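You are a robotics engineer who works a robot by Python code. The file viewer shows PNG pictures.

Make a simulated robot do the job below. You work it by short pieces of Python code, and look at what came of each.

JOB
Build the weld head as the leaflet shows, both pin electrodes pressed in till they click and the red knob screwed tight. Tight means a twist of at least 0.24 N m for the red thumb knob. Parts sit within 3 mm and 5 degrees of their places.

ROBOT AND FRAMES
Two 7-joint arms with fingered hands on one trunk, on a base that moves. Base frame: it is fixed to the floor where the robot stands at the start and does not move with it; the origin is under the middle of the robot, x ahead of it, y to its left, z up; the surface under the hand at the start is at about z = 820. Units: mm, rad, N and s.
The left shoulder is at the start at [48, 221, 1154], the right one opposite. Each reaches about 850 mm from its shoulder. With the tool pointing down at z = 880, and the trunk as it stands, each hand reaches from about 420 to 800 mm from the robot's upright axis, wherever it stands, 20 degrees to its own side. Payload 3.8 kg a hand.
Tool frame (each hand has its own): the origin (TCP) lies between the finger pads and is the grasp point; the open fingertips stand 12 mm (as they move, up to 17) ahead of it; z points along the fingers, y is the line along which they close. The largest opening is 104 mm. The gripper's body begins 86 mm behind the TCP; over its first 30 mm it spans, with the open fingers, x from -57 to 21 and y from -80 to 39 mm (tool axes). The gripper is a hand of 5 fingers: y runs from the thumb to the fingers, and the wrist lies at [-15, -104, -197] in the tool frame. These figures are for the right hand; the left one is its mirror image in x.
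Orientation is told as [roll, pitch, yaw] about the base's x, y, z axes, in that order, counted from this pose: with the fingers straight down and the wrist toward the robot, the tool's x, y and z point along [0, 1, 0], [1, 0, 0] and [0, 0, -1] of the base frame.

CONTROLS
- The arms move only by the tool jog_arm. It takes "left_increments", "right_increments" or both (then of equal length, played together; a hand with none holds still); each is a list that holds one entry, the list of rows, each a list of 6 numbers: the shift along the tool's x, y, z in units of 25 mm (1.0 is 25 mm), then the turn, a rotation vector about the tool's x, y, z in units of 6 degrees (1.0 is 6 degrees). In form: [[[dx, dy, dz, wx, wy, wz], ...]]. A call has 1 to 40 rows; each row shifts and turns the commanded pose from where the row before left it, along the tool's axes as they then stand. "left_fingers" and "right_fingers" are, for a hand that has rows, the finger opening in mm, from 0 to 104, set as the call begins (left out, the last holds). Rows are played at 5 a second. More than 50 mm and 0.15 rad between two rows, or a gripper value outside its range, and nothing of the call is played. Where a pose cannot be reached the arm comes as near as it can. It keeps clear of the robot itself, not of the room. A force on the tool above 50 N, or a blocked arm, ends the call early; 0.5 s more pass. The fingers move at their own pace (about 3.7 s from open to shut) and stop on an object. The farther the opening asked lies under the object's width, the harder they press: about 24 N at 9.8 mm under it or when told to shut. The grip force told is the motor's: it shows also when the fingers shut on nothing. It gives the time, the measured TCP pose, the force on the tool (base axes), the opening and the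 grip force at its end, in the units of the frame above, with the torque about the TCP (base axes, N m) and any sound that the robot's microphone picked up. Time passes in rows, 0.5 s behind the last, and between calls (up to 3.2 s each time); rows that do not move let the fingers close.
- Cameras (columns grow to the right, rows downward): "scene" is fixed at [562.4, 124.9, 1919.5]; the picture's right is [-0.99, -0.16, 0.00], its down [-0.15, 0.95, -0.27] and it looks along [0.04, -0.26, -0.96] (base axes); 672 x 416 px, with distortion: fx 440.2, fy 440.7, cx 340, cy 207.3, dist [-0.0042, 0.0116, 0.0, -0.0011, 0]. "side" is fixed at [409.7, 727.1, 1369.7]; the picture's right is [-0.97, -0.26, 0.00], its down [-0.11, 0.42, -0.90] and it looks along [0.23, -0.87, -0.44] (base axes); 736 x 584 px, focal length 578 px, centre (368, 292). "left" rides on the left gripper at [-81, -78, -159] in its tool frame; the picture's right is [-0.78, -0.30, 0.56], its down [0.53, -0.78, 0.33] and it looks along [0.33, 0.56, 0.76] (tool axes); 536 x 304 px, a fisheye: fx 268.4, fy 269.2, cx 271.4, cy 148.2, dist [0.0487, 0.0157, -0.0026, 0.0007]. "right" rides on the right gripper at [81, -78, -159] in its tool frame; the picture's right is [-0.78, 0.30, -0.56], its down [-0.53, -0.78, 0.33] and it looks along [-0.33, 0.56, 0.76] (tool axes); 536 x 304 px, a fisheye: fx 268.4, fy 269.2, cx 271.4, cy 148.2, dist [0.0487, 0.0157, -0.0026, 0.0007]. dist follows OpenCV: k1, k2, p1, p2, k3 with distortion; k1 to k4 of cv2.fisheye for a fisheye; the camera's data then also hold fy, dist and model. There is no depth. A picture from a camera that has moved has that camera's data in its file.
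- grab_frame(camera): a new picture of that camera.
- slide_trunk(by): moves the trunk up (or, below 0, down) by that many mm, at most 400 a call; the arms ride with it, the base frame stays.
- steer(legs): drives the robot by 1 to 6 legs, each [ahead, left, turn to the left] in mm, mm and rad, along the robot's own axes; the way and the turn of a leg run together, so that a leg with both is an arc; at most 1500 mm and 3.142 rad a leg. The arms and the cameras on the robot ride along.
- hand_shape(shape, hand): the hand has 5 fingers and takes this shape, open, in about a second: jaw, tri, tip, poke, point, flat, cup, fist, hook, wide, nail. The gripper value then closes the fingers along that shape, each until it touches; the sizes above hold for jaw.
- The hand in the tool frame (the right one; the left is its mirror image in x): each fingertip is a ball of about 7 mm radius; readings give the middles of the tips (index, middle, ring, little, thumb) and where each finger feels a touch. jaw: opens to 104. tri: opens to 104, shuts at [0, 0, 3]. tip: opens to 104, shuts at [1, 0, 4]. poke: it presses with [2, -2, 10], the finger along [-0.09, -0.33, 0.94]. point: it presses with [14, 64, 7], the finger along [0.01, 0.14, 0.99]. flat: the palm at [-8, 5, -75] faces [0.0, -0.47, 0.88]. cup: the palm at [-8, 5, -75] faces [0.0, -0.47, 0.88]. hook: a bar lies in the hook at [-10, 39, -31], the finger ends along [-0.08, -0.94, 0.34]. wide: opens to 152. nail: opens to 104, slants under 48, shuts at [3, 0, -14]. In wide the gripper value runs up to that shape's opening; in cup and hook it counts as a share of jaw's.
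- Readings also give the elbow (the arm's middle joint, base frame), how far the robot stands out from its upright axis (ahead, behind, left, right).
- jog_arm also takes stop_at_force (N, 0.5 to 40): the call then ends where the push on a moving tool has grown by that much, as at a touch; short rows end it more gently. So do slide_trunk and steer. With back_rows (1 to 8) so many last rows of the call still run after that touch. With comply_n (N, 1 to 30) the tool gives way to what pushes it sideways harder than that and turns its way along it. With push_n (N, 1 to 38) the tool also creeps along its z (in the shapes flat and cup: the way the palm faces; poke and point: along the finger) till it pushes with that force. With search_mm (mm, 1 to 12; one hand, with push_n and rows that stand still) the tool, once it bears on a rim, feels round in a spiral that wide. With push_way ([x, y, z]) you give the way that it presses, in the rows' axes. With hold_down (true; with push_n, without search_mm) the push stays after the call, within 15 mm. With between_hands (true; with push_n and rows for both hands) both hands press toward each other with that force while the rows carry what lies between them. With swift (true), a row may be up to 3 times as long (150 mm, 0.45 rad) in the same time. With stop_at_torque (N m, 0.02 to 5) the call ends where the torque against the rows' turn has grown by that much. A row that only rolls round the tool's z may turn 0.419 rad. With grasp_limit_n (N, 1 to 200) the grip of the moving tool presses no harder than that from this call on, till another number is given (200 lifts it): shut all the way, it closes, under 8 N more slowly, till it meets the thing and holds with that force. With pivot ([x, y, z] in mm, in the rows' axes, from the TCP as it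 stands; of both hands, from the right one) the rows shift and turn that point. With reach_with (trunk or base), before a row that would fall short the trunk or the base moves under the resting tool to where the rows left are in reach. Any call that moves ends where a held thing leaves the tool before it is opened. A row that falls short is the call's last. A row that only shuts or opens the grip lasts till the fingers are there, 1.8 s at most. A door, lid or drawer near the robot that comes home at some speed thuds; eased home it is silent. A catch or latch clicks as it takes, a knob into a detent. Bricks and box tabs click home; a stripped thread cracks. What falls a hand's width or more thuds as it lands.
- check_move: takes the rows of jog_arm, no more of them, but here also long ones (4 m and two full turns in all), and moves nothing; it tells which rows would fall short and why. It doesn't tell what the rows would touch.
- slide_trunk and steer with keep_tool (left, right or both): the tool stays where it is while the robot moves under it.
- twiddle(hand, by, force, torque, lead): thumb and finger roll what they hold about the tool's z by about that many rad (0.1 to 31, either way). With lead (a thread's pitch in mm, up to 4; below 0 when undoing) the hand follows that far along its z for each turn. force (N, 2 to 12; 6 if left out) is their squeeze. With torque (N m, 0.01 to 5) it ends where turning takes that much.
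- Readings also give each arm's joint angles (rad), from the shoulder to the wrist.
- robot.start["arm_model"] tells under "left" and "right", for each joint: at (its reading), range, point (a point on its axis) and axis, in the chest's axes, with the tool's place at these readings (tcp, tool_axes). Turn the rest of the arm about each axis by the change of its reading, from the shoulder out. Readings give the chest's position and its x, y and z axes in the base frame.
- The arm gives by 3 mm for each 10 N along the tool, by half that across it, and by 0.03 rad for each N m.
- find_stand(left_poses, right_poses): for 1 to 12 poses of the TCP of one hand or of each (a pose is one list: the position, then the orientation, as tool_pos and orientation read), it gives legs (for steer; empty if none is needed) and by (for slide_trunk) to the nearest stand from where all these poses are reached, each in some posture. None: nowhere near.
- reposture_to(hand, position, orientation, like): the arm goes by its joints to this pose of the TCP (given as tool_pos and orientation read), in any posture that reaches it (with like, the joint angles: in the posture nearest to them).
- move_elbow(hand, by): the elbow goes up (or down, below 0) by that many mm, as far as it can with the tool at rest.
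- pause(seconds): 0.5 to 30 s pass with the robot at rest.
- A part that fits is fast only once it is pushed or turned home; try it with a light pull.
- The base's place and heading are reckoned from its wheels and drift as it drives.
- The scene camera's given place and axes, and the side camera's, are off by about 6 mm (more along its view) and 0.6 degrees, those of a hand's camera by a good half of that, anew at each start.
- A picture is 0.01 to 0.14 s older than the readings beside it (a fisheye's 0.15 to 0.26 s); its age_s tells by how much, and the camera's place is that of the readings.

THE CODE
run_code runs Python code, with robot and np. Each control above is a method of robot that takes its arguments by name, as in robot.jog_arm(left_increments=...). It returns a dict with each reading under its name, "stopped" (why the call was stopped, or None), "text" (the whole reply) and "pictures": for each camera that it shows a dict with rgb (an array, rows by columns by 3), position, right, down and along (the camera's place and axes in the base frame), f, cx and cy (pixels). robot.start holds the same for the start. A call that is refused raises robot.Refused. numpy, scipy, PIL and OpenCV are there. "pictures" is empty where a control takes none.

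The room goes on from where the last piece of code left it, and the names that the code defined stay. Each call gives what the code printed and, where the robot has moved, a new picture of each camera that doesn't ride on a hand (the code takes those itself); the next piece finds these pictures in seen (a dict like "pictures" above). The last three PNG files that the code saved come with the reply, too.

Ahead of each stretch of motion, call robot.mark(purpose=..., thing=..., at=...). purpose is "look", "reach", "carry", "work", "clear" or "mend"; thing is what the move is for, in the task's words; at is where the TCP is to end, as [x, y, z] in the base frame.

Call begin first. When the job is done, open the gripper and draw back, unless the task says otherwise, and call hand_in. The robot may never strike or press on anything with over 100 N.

Request:
begin()

```text
The code runs in /workdir/runs/start0.
time_s: 0.0
left_tool_pos: [521.0, 184.9, 1100.0]
left_orientation: [-0.001, -0.001, 0.0]
left_wrist_force: [-0.1, 0.2, -0.4]
left_wrist_torque: [0.02, -0.02, -0.03]
left_grip_width: 103.7
left_gripper_force: 0.0
left_shape: jaw
left_fingertips: [[-6.2, 58.7, 3.7], [11.8, 59.7, 4.1], [28.1, 60.6, 0.8], [43.4, 56.7, -19.4], [-0.2, -59.1, 1.9]]
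left_joint angles: [1.168, 0.552, -0.436, 1.957, 0.724, -2.009, 0.627]
left_elbow: [279.1, 363.7, 1048.4]
right_tool_pos: [446.3, -302.1, 1166.8]
right_orientation: [0.001, -0.001, -0.001]
right_wrist_force: [0.4, -0.2, -0.4]
right_wrist_torque: [0.01, -0.01, 0.01]
right_grip_width: 103.4
right_gripper_force: 0.0
right_shape: jaw
right_fingertips: [[6.2, 57.6, 2.7], [-10.2, 60.2, 4.1], [-27.9, 58.6, 0.4], [-43.3, 56.9, -19.3], [0.0, -59.0, 1.9]]
right_joint angles: [0.227, 2.023, 0.375, 2.054, -1.318, 1.206, -2.499]
right_elbow: [63.0, -481.1, 1293.9]
trunk travel left (down, up): [-231.0, 225.0]
robot x, y, heading: [-0.3, -1.2, -0.001]
stands out: [598.0, 316.0, 439.0, 558.0]
chest position: [9.1, -1.4, 1158.1]
chest axes: [[0.991, 0.0, -0.1338], [0.0, 1.0, 0.0], [0.1338, 0.0, 0.991]]
at 0 s; pictures: scene, side
```

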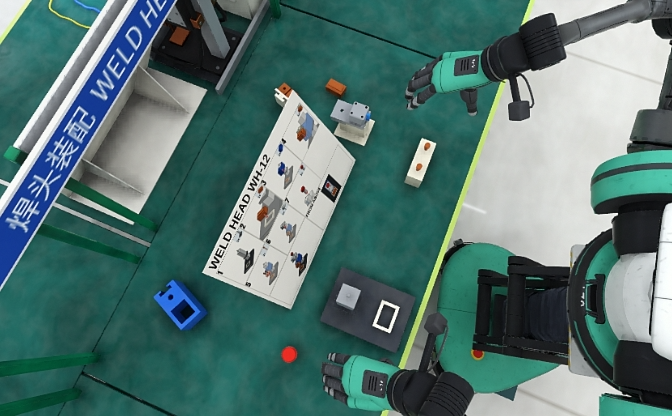

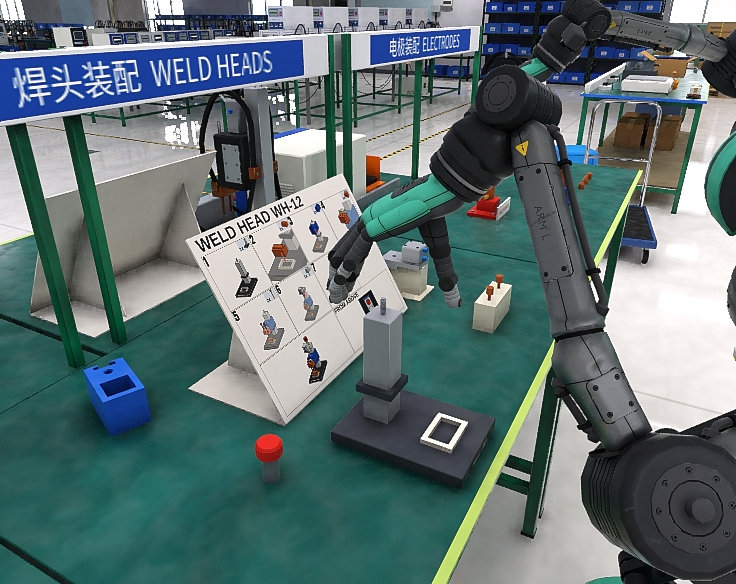

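```python
from PIL import Image
import cv2, json
print(robot.start.keys())
print(robot.start['arm_model'])
P={}
for c in ['scene','side','left','right']:
    r=robot.grab_frame(camera=c)
    p=r['pictures'][c]; P[c]=p
    print(c,{k:v for k,v in p.items() if k!='rgb'})
def save(img,name,s=1,box=None):
    if isinstance(img,dict): img=img['rgb']
    im=Image.fromarray(np.asarray(img).astype(np.uint8))
    if box: im=im.crop(box)
    im=im.resize((int(im.width*s),int(im.height*s)),Image.LANCZOS)
    im.save(name)
save(P['left'],'l.png',2.5);save(P['right'],'r.png',2.5)
save(P['side'],'s.png',5,(170,160,430,440))
```

```text
dict_keys(['stopped', 'text', 'time_s', 'left_tool_pos', 'left_orientation', 'left_wrist_force', 'left_wrist_torque', 'left_grip_width', 'left_gripper_force', 'left_shape', 'left_fingertips', 'left_joint angles', 'left_elbow', 'right_tool_pos', 'right_orientation', 'right_wrist_force', 'right_wrist_torque', 'right_grip_width', 'right_gripper_force', 'right_shape', 'right_fingertips', 'right_joint angles', 'right_elbow', 'trunk travel left (down, up)', 'robot x, y, heading', 'stands out', 'chest position', 'chest axes', 'pictures', 'arm_model'])
{'left': {'at': [1.1678, 0.5517, -0.43668, 1.95582, 0.72361, -2.0087, 0.62622], 'range': [[-1.15192, 2.96706], [-0.40143, 2.56563], [-2.56563, 2.56563], [0.03491, 2.51327], [-2.86234, 2.86234], [-2.00713, 2.00713], [-3.00197, 3.00197]], 'point': [[39.7, 152.1, 0.2], [39.7, 221.1, 0.2], [108.4, 267.1, -29.0], [285.0, 363.5, -75.2], [336.2, 318.2, 9.8], [386.2, 199.9, 192.1], [424.9, 199.9, 153.0]], 'axis': [[0.0, -1.0, 0.0], [0.3919, 0.0, 0.92], [-0.7835, -0.5241, 0.3338], [0.2711, -0.7717, -0.5753], [-0.224, 0.5307, -0.8175], [-0.4166, -0.8104, -0.4119], [-0.7029, -0.0001, 0.7112]], 'slides': [False, False, False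, False, False, False, False], 'tcp': [516.0, 184.9, 10.5], 'tool_axes': [[-0.0003, 1.0, -0.0001], [0.9911, 0.0004, 0.1334], [0.1334, -0.0001, -0.9911]]}, 'right': {'at': [0.22759, 2.02336, 0.37437, 2.05355, -1.31842, 1.20567, -2.50001], 'range': [[-1.15192, 2.96706], [-0.40143, 2.56563], [-2.56563, 2.56563], [0.03491, 2.51327], [-2.86234, 2.86234], [-2.00713, 2.00713], [-3.00197, 3.00197]], 'point': [[39.7, -152.0, 0.2], [39.7, -221.1, 0.2], [31.1, -299.8, 37.6], [35.5, -479.0, 140.3], [126.5, -441.6, 187.3], [301.2, -316.9, 248.1], [339.9, -316.9, 208.9]], 'axis': [[0.0, -1.0, 0.0], [-0.9742, 0.0, -0.2258], [-0.0987, -0.8993, 0.4259], [-0.5453, 0.4069, 0.7328], [0.7831, 0.5591, 0.2722], [-0.4257, 0.8011, -0.4208], [0.7031, 0.0001, -0.7111]], 'slides': [False, False, False, False, False, False, False], 'tcp': [431.0, -301.9, 66.5], 'tool_axes': [[-0.0002, 1.0, 0.0], [0.991, 0.0002, 0.1336], [0.1336, 0.0, -0.991]]}}
scene {'position': array([ 562.4,  124.9, 1919.5]), 'right': array([-0.9875, -0.1575,  0.    ]), 'down': array([-0.1519,  0.952 , -0.2658]), 'along': array([ 0.0419, -0.2625, -0.964 ]), 'f': 440.2, 'cx': 340.0, 'cy': 207.3, 'fy': 440.7, 'dist': array([-0.0042,  0.0116,  0.    , -0.0011,  0.    ]), 'model': 'radial', 'age_s': 0.033}
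side {'position': array([ 409.7,  727.1, 1369.7]), 'right': array([-0.9663, -0.2573,  0.    ]), 'down': array([-0.1127,  0.4233, -0.899 ]), 'along': array([ 0.2313, -0.8687, -0.438 ]), 'f': 578.3, 'cx': 368.0, 'cy': 292.0, 'age_s': 0.013}
left {'position': array([ 444.2,  103.9, 1257.9]), 'right': array([-0.2948, -0.7762, -0.5574]), 'down': array([-0.7776,  0.5338, -0.332 ]), 'along': array([ 0.5553,  0.3355, -0.761 ]), 'f': 268.4, 'cx': 271.4, 'cy': 148.2, 'fy': 269.2, 'dist': array([ 0.0487,  0.0157, -0.0026,  0.0007]), 'model': 'fisheye', 'age_s': 0.235}
right {'position': array([ 366.2, -220.2, 1325.6]), 'right': array([ 0.2957, -0.7759,  0.5572]), 'down': array([-0.7763, -0.5352, -0.3333]), 'along': array([ 0.5568, -0.3339, -0.7606]), 'f': 268.4, 'cx': 271.4, 'cy': 148.2, 'fy': 269.2, 'dist': array([ 0.0487,  0.0157, -0.0026,  0.0007]), 'model': 'fisheye', 'age_s': 0.21}
at 0 s; pictures: l.png, r.png, s.png
```

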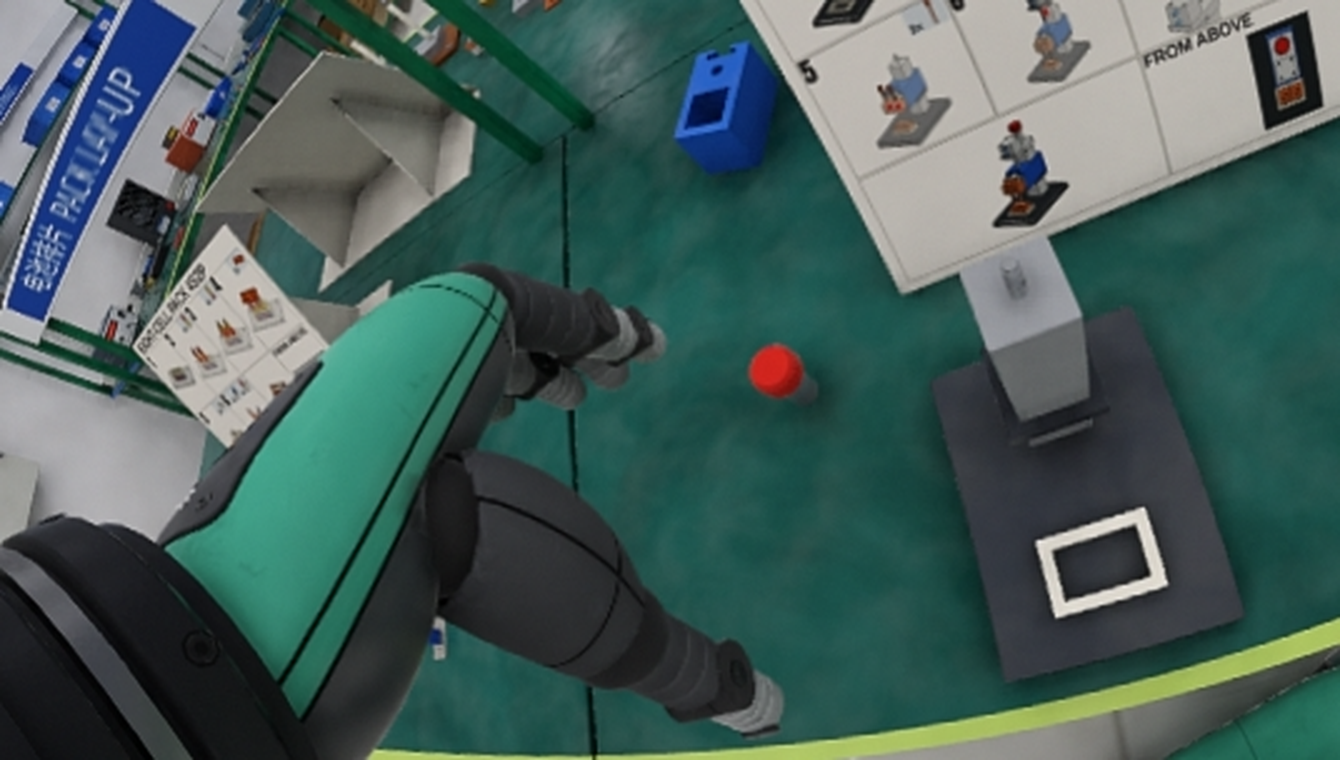

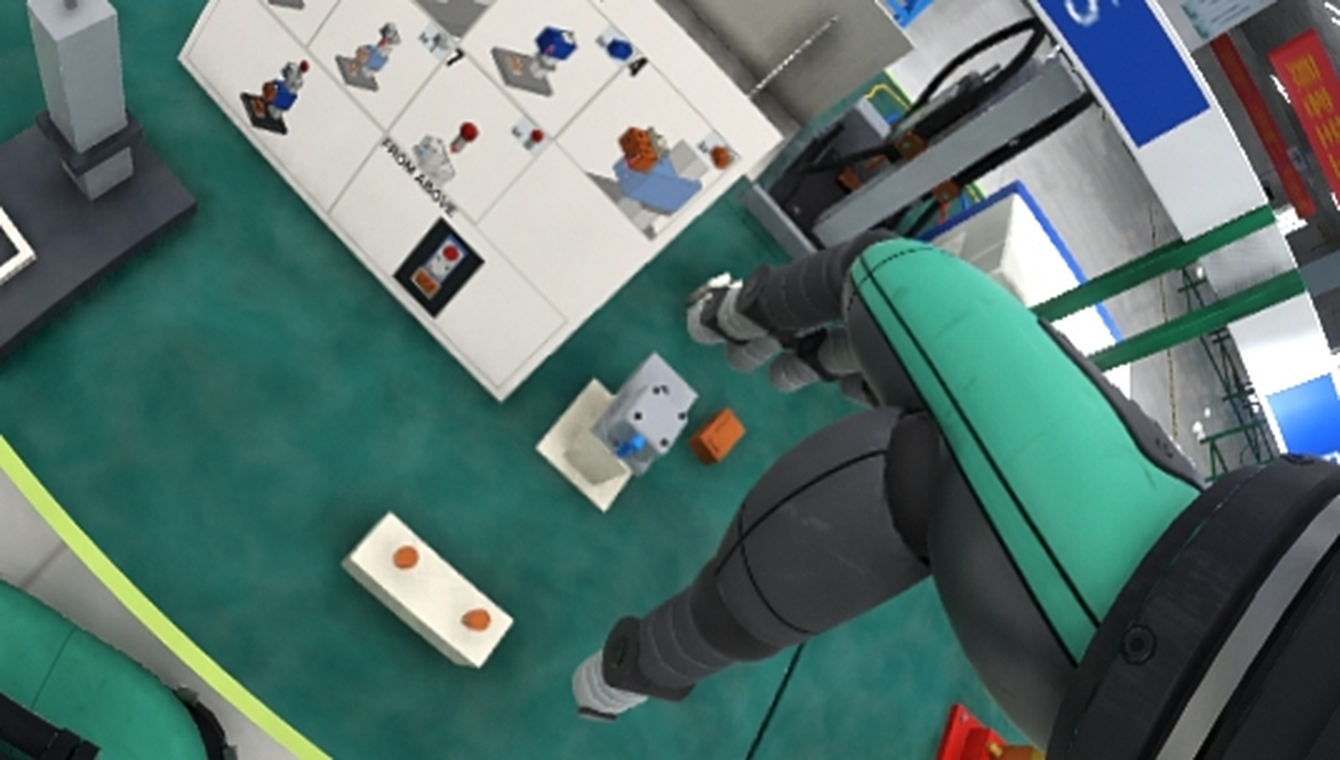

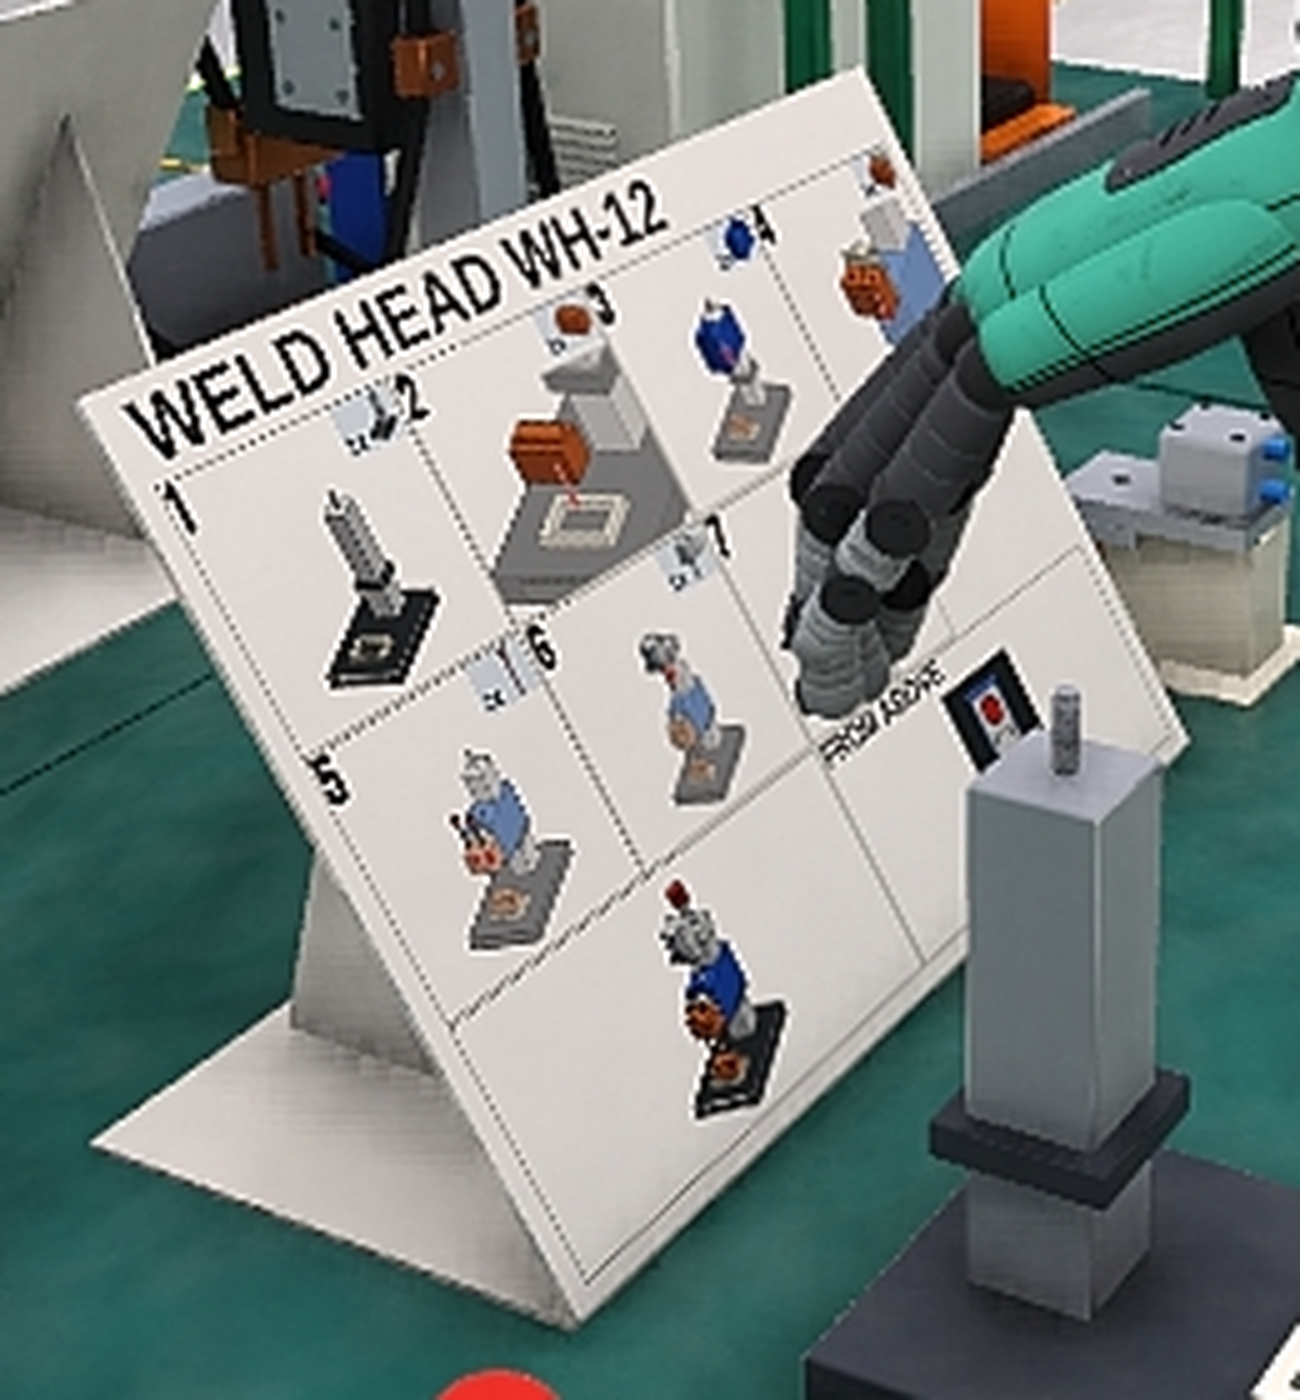

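```python
from scipy.spatial.transform import Rotation as Rot
from scipy.optimize import least_squares
def Kof(p): return np.array([[p['f'],0,p['cx']],[0,p.get('fy',p['f']),p['cy']],[0,0,1.]])
def Rof(p):
    R=np.array([p['right'],p['down'],p['along']],float)
    u,s,v=np.linalg.svd(R); return u@v
def proj(p,X):
    X=np.atleast_2d(np.array(X,float)); c=(X-p['position'])@Rof(p).T
    m=p.get('model')
    if m=='fisheye':
        r=np.hypot(c[:,0],c[:,1])+1e-12; th=np.arctan2(r,c[:,2]); k=p['dist']
        td=th*(1+k[0]*th**2+k[1]*th**4+k[2]*th**6+k[3]*th**8)
        return np.c_[p['f']*td*c[:,0]/r+p['cx'],p['fy']*td*c[:,1]/r+p['cy']]
    d=np.array(p['dist'],float) if m=='radial' else np.zeros(5)
    return cv2.projectPoints(c,np.zeros(3),np.zeros(3),Kof(p),d)[0].reshape(-1,2)
def ray(p,uv):
    uv=np.array(uv,float).reshape(-1,1,2); m=p.get('model')
    if m=='fisheye': n=cv2.fisheye.undistortPoints(uv,Kof(p),np.array(p['dist'],float))
    else: n=cv2.undistortPoints(uv,Kof(p),np.array(p['dist'],float) if m=='radial' else np.zeros(5))
    n=n.reshape(-1,2); d=np.c_[n,np.ones(len(n))]@Rof(p)
    return d/np.linalg.norm(d,axis=1)[:,None]
def onz(p,uv,z):
    d=ray(p,uv); t=(z-p['position'][2])/d[:,2]
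    return np.squeeze(p['position']+d*t[:,None])
def tri(*obs):
    A=np.zeros((3,3));b=np.zeros(3)
    for p,uv in obs:
        d=ray(p,uv)[0]; M=np.eye(3)-np.outer(d,d); A+=M;b+=M@p['position']
    X=np.linalg.solve(A,b)
    return X,[np.round(proj(p,X)[0]-uv,1) for p,uv in obs]
def avg(c,n=8):
    ps=[robot.grab_frame(camera=c)['pictures'][c] for i in range(n)]
    p=dict(ps[-1]); a=np.array([q['rgb'] for q in ps],float)
    p['rgb']=a.mean(0); p['sd']=a.std(0).mean(); return p
from PIL import ImageDraw
def crop(p,box,s,name=None,grid=10,pts=None,lines=None,gamma=1):
    a=np.asarray(p['rgb'],float)
    if gamma!=1: a=255*(a/255)**gamma
    im=Image.fromarray(np.clip(a+.5,0,255).astype(np.uint8)).crop(box)
    im=im.resize((int(im.width*s),int(im.height*s)),Image.BICUBIC)
    d=ImageDraw.Draw(im)
    f=lambda u:((u[0]-box[0]+.5)*s,(u[1]-box[1]+.5)*s)
    if grid:
        for x in range(-(-box[0]//grid)*grid,box[2],grid):
            X=f((x,0))[0]; d.line([X,0,X,8],fill='yellow'); d.text((X+2,8),str(x),fill='yellow')
            for y in range(-(-box[1]//grid)*grid,box[3],grid):
                Y=f((0,y))[1]; d.ellipse([X-1,Y-1,X+1,Y+1],fill='yellow')
        for y in range(-(-box[1]//grid)*grid,box[3],grid):
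            Y=f((0,y))[1]; d.line([0,Y,8,Y],fill='yellow'); d.text((10,Y-5),str(y),fill='yellow')
    if pts is not None:
        for u in proj(p,pts):
            X,Y=f(u); d.ellipse([X-2.5,Y-2.5,X+2.5,Y+2.5],outline='magenta')
    if lines is not None:
        for a,b in lines:
            U=proj(p,np.linspace(a,b,6)); d.line([f(u) for u in U],fill='magenta')
    if name: im.save(name)
    return im
np.set_printoptions(precision=2,suppress=True,linewidth=150)
P0={c:avg(c) for c in ['scene','side','left','right']}
print({c:P0[c]['sd'] for c in P0})
crop(P0['scene'],(260,60,450,200),7,'a.png')
crop(P0['scene'],(140,250,430,380),5,'b.png')
im=crop(P0['scene'],(190,80,370,320),6,None,grid=0).rotate(-63,expand=True,resample=Image.BICUBIC); im.crop((100,300,1750,1300)).save('c.png')
```

```text
{'scene': np.float64(0.6894258250168134), 'side': np.float64(0.6875424540501252), 'left': np.float64(1.563641554444351), 'right': np.float64(4.258022544191082)}
at 0 s; pictures: a.png, b.png, c.png
```

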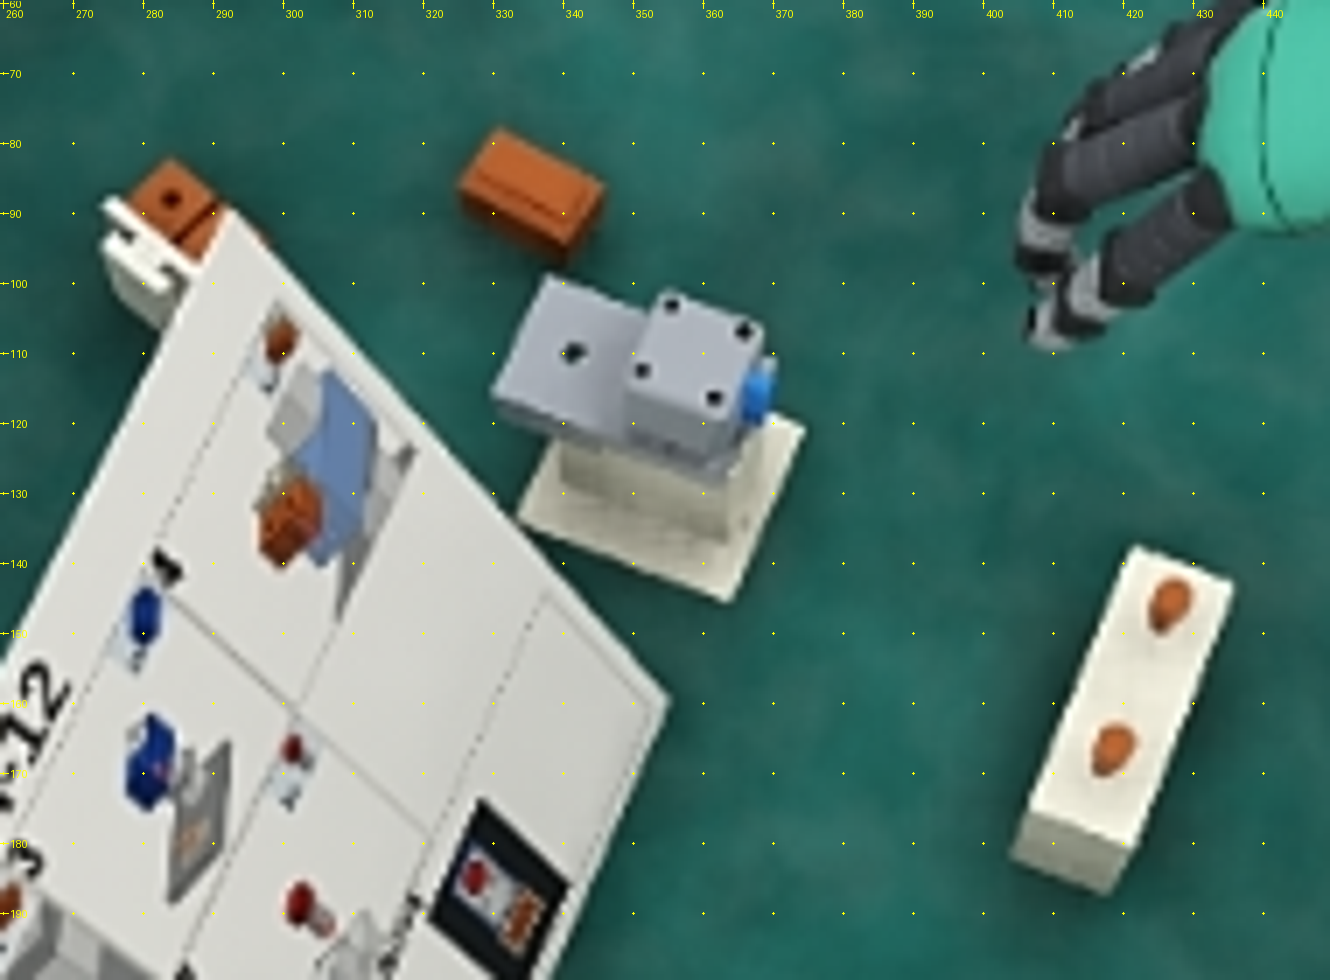

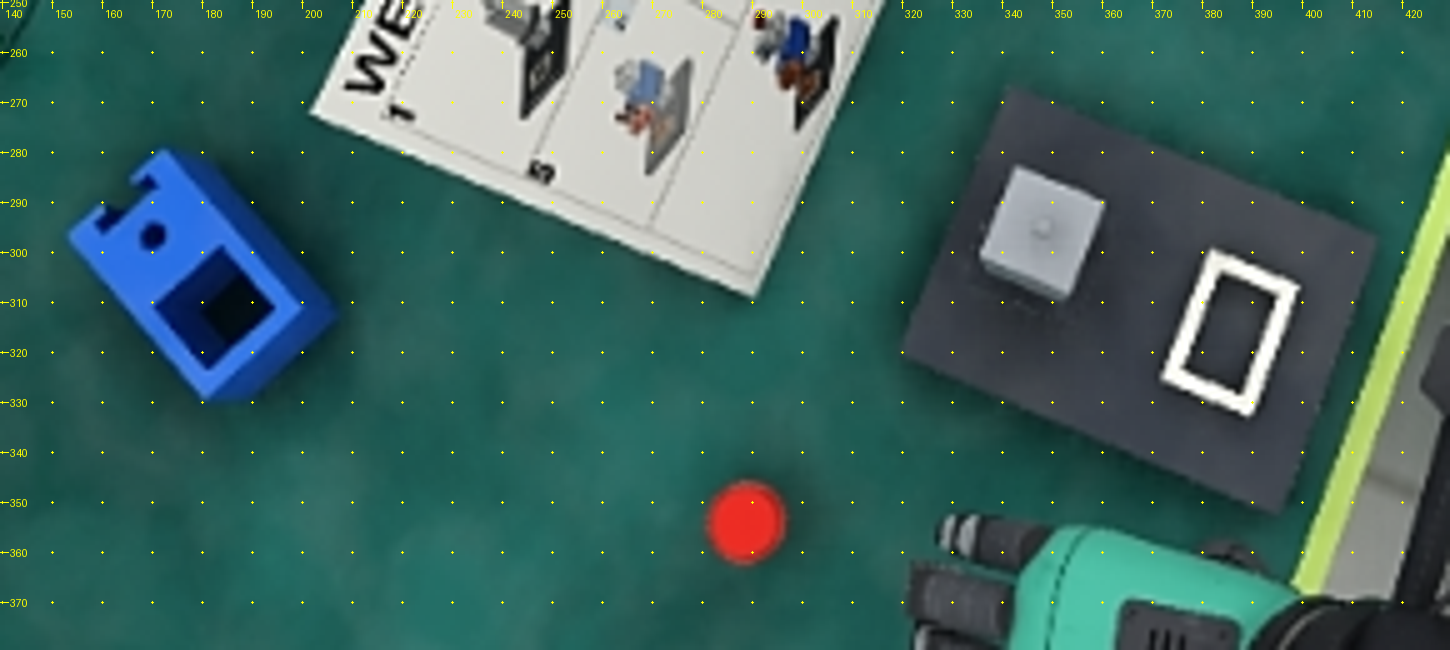

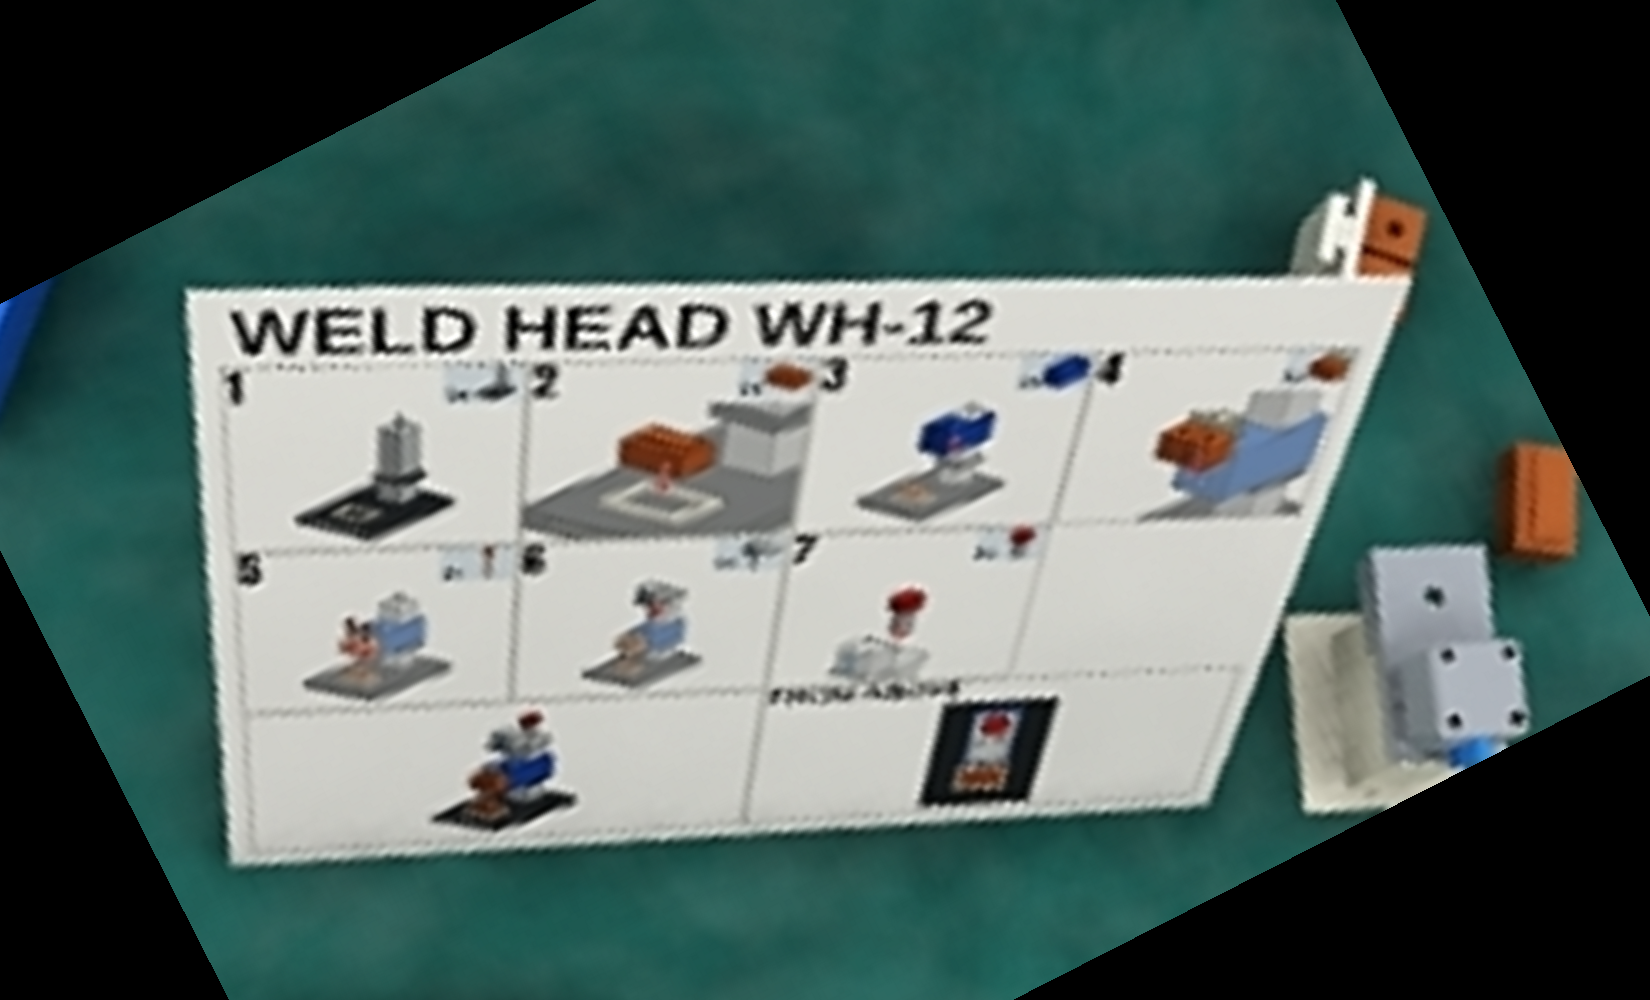

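```python
P0={c:avg(c,24 if c in('left','right') else 6) for c in ['scene','side','left','right']}
crop(P0['right'],(120,90,330,280),6,'a.png')
crop(P0['side'],(320,220,530,500),5,'b.png')
crop(P0['right'],(60,0,330,170),6,'c.png')
```

```text
at 0 s; pictures: a.png, b.png, c.png
```

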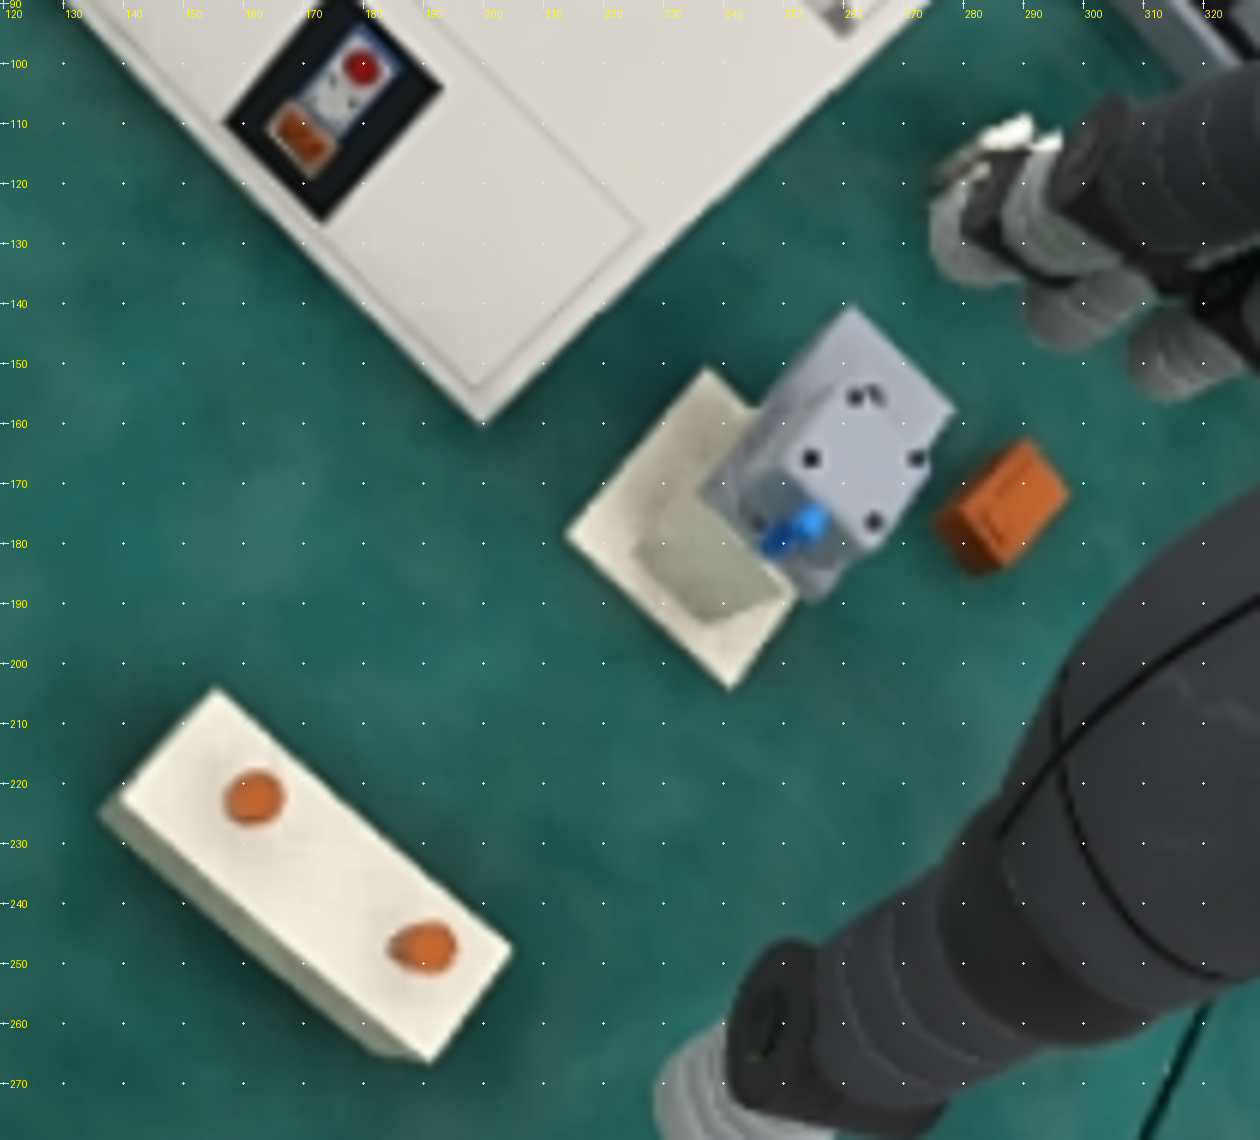

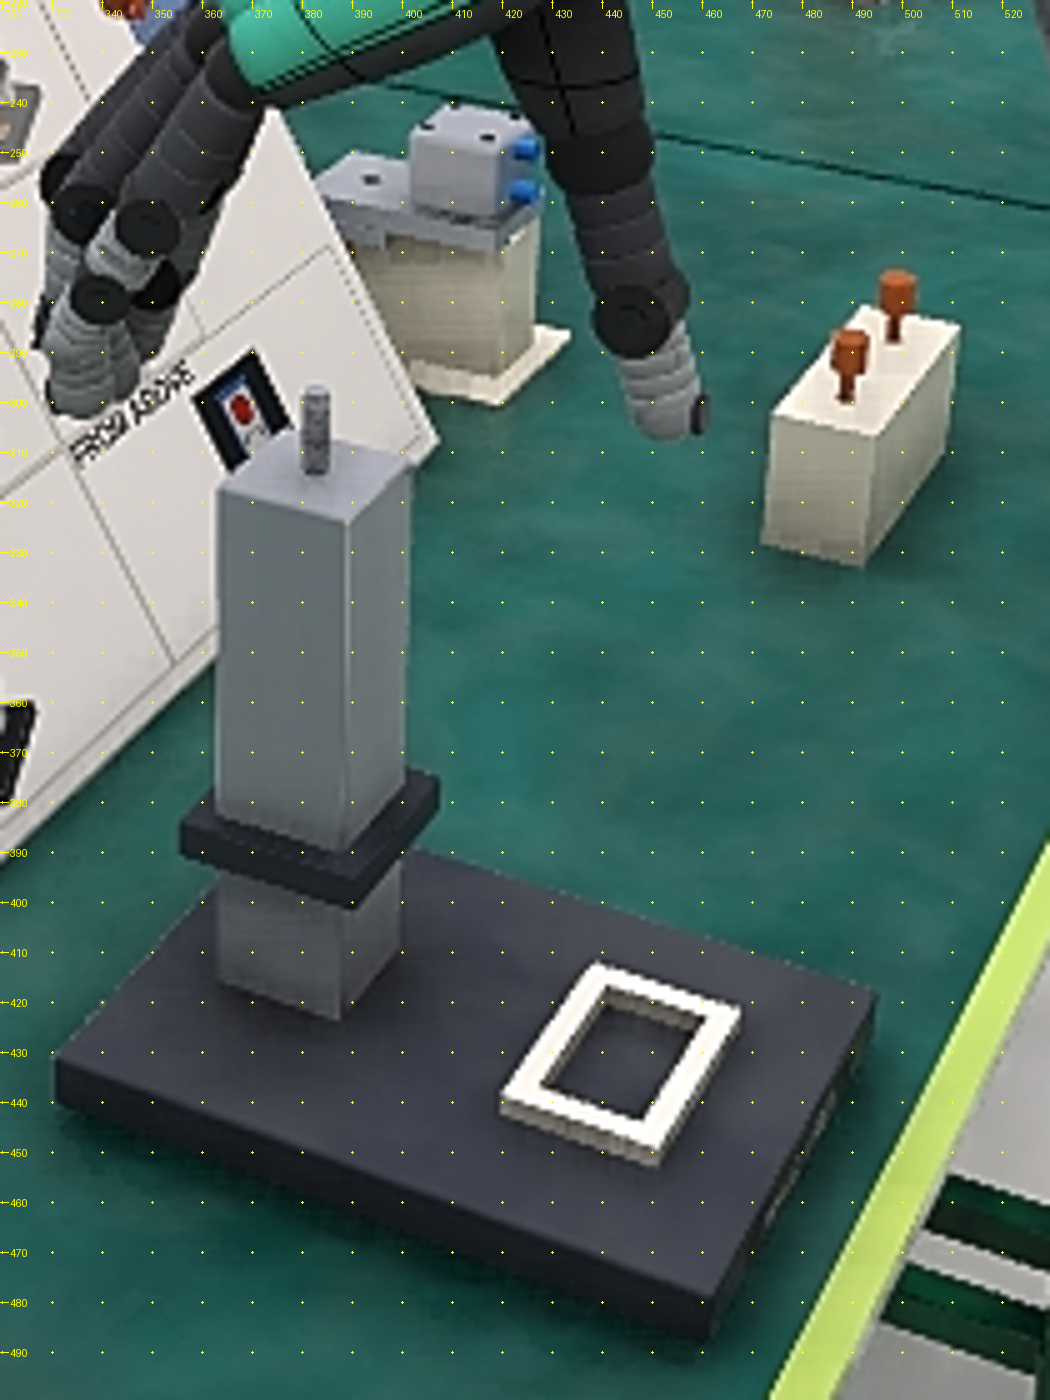

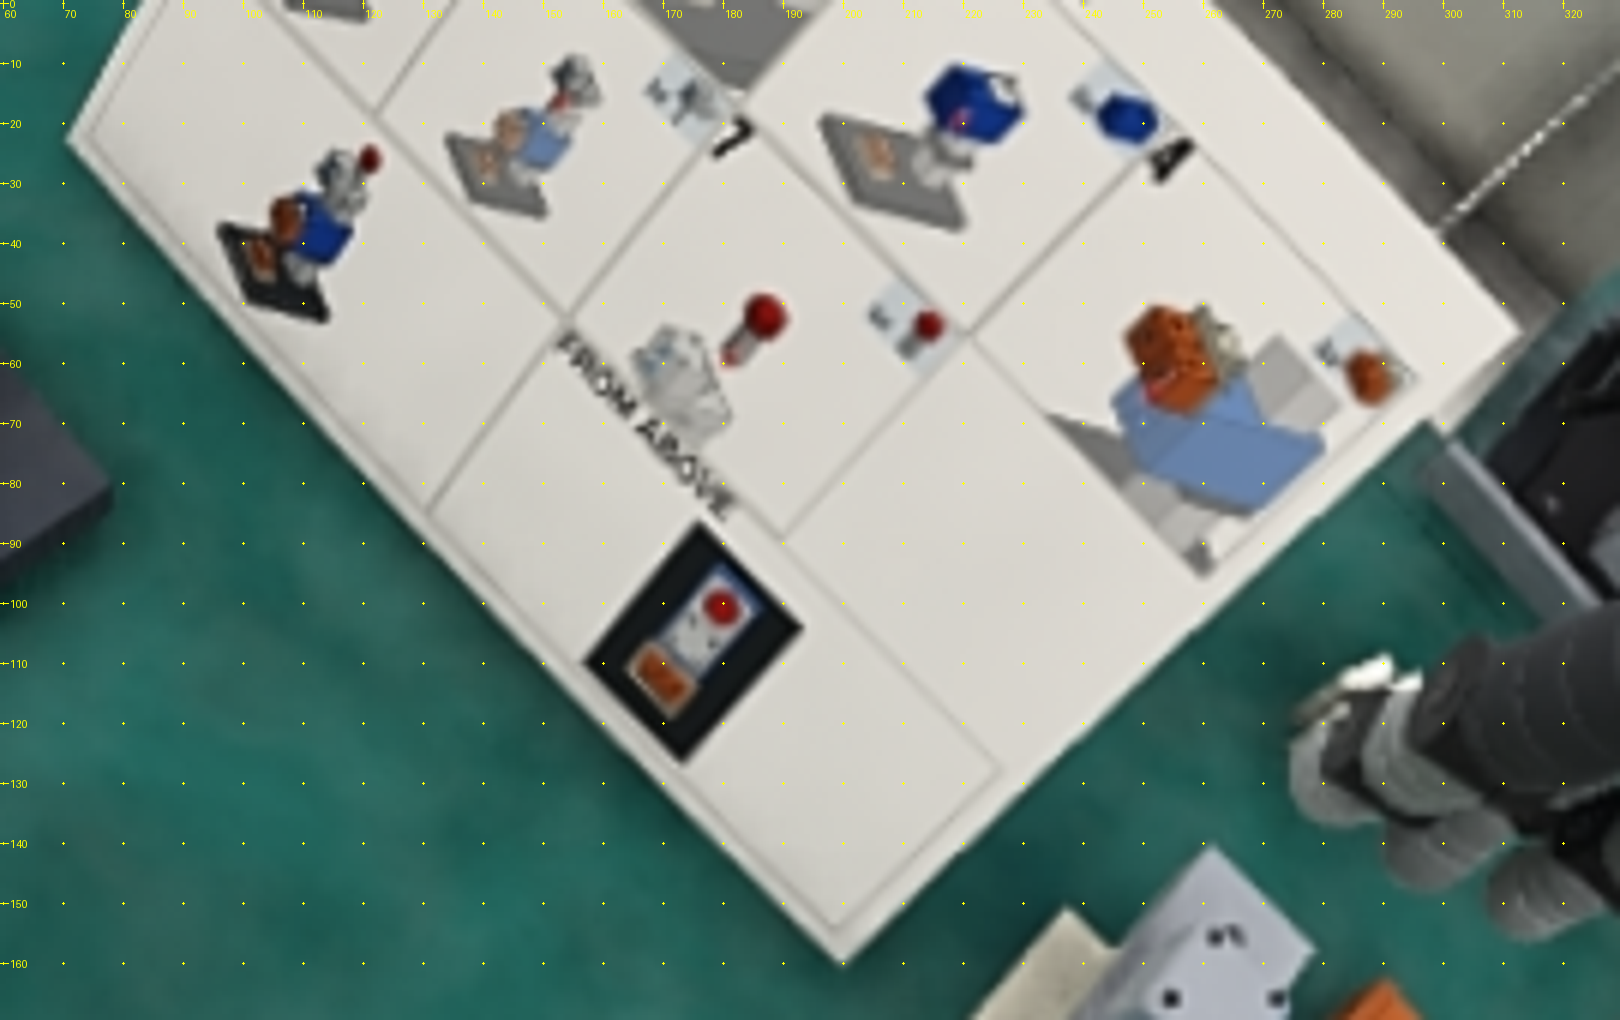

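```python
crop(P0['left'],(260,0,536,290),5,'a.png')
crop(P0['side'],(70,340,300,500),6,'b.png')
crop(P0['right'],(0,0,120,190),6,'c.png')
```

```text
at 0 s; pictures: a.png, b.png, c.png
```

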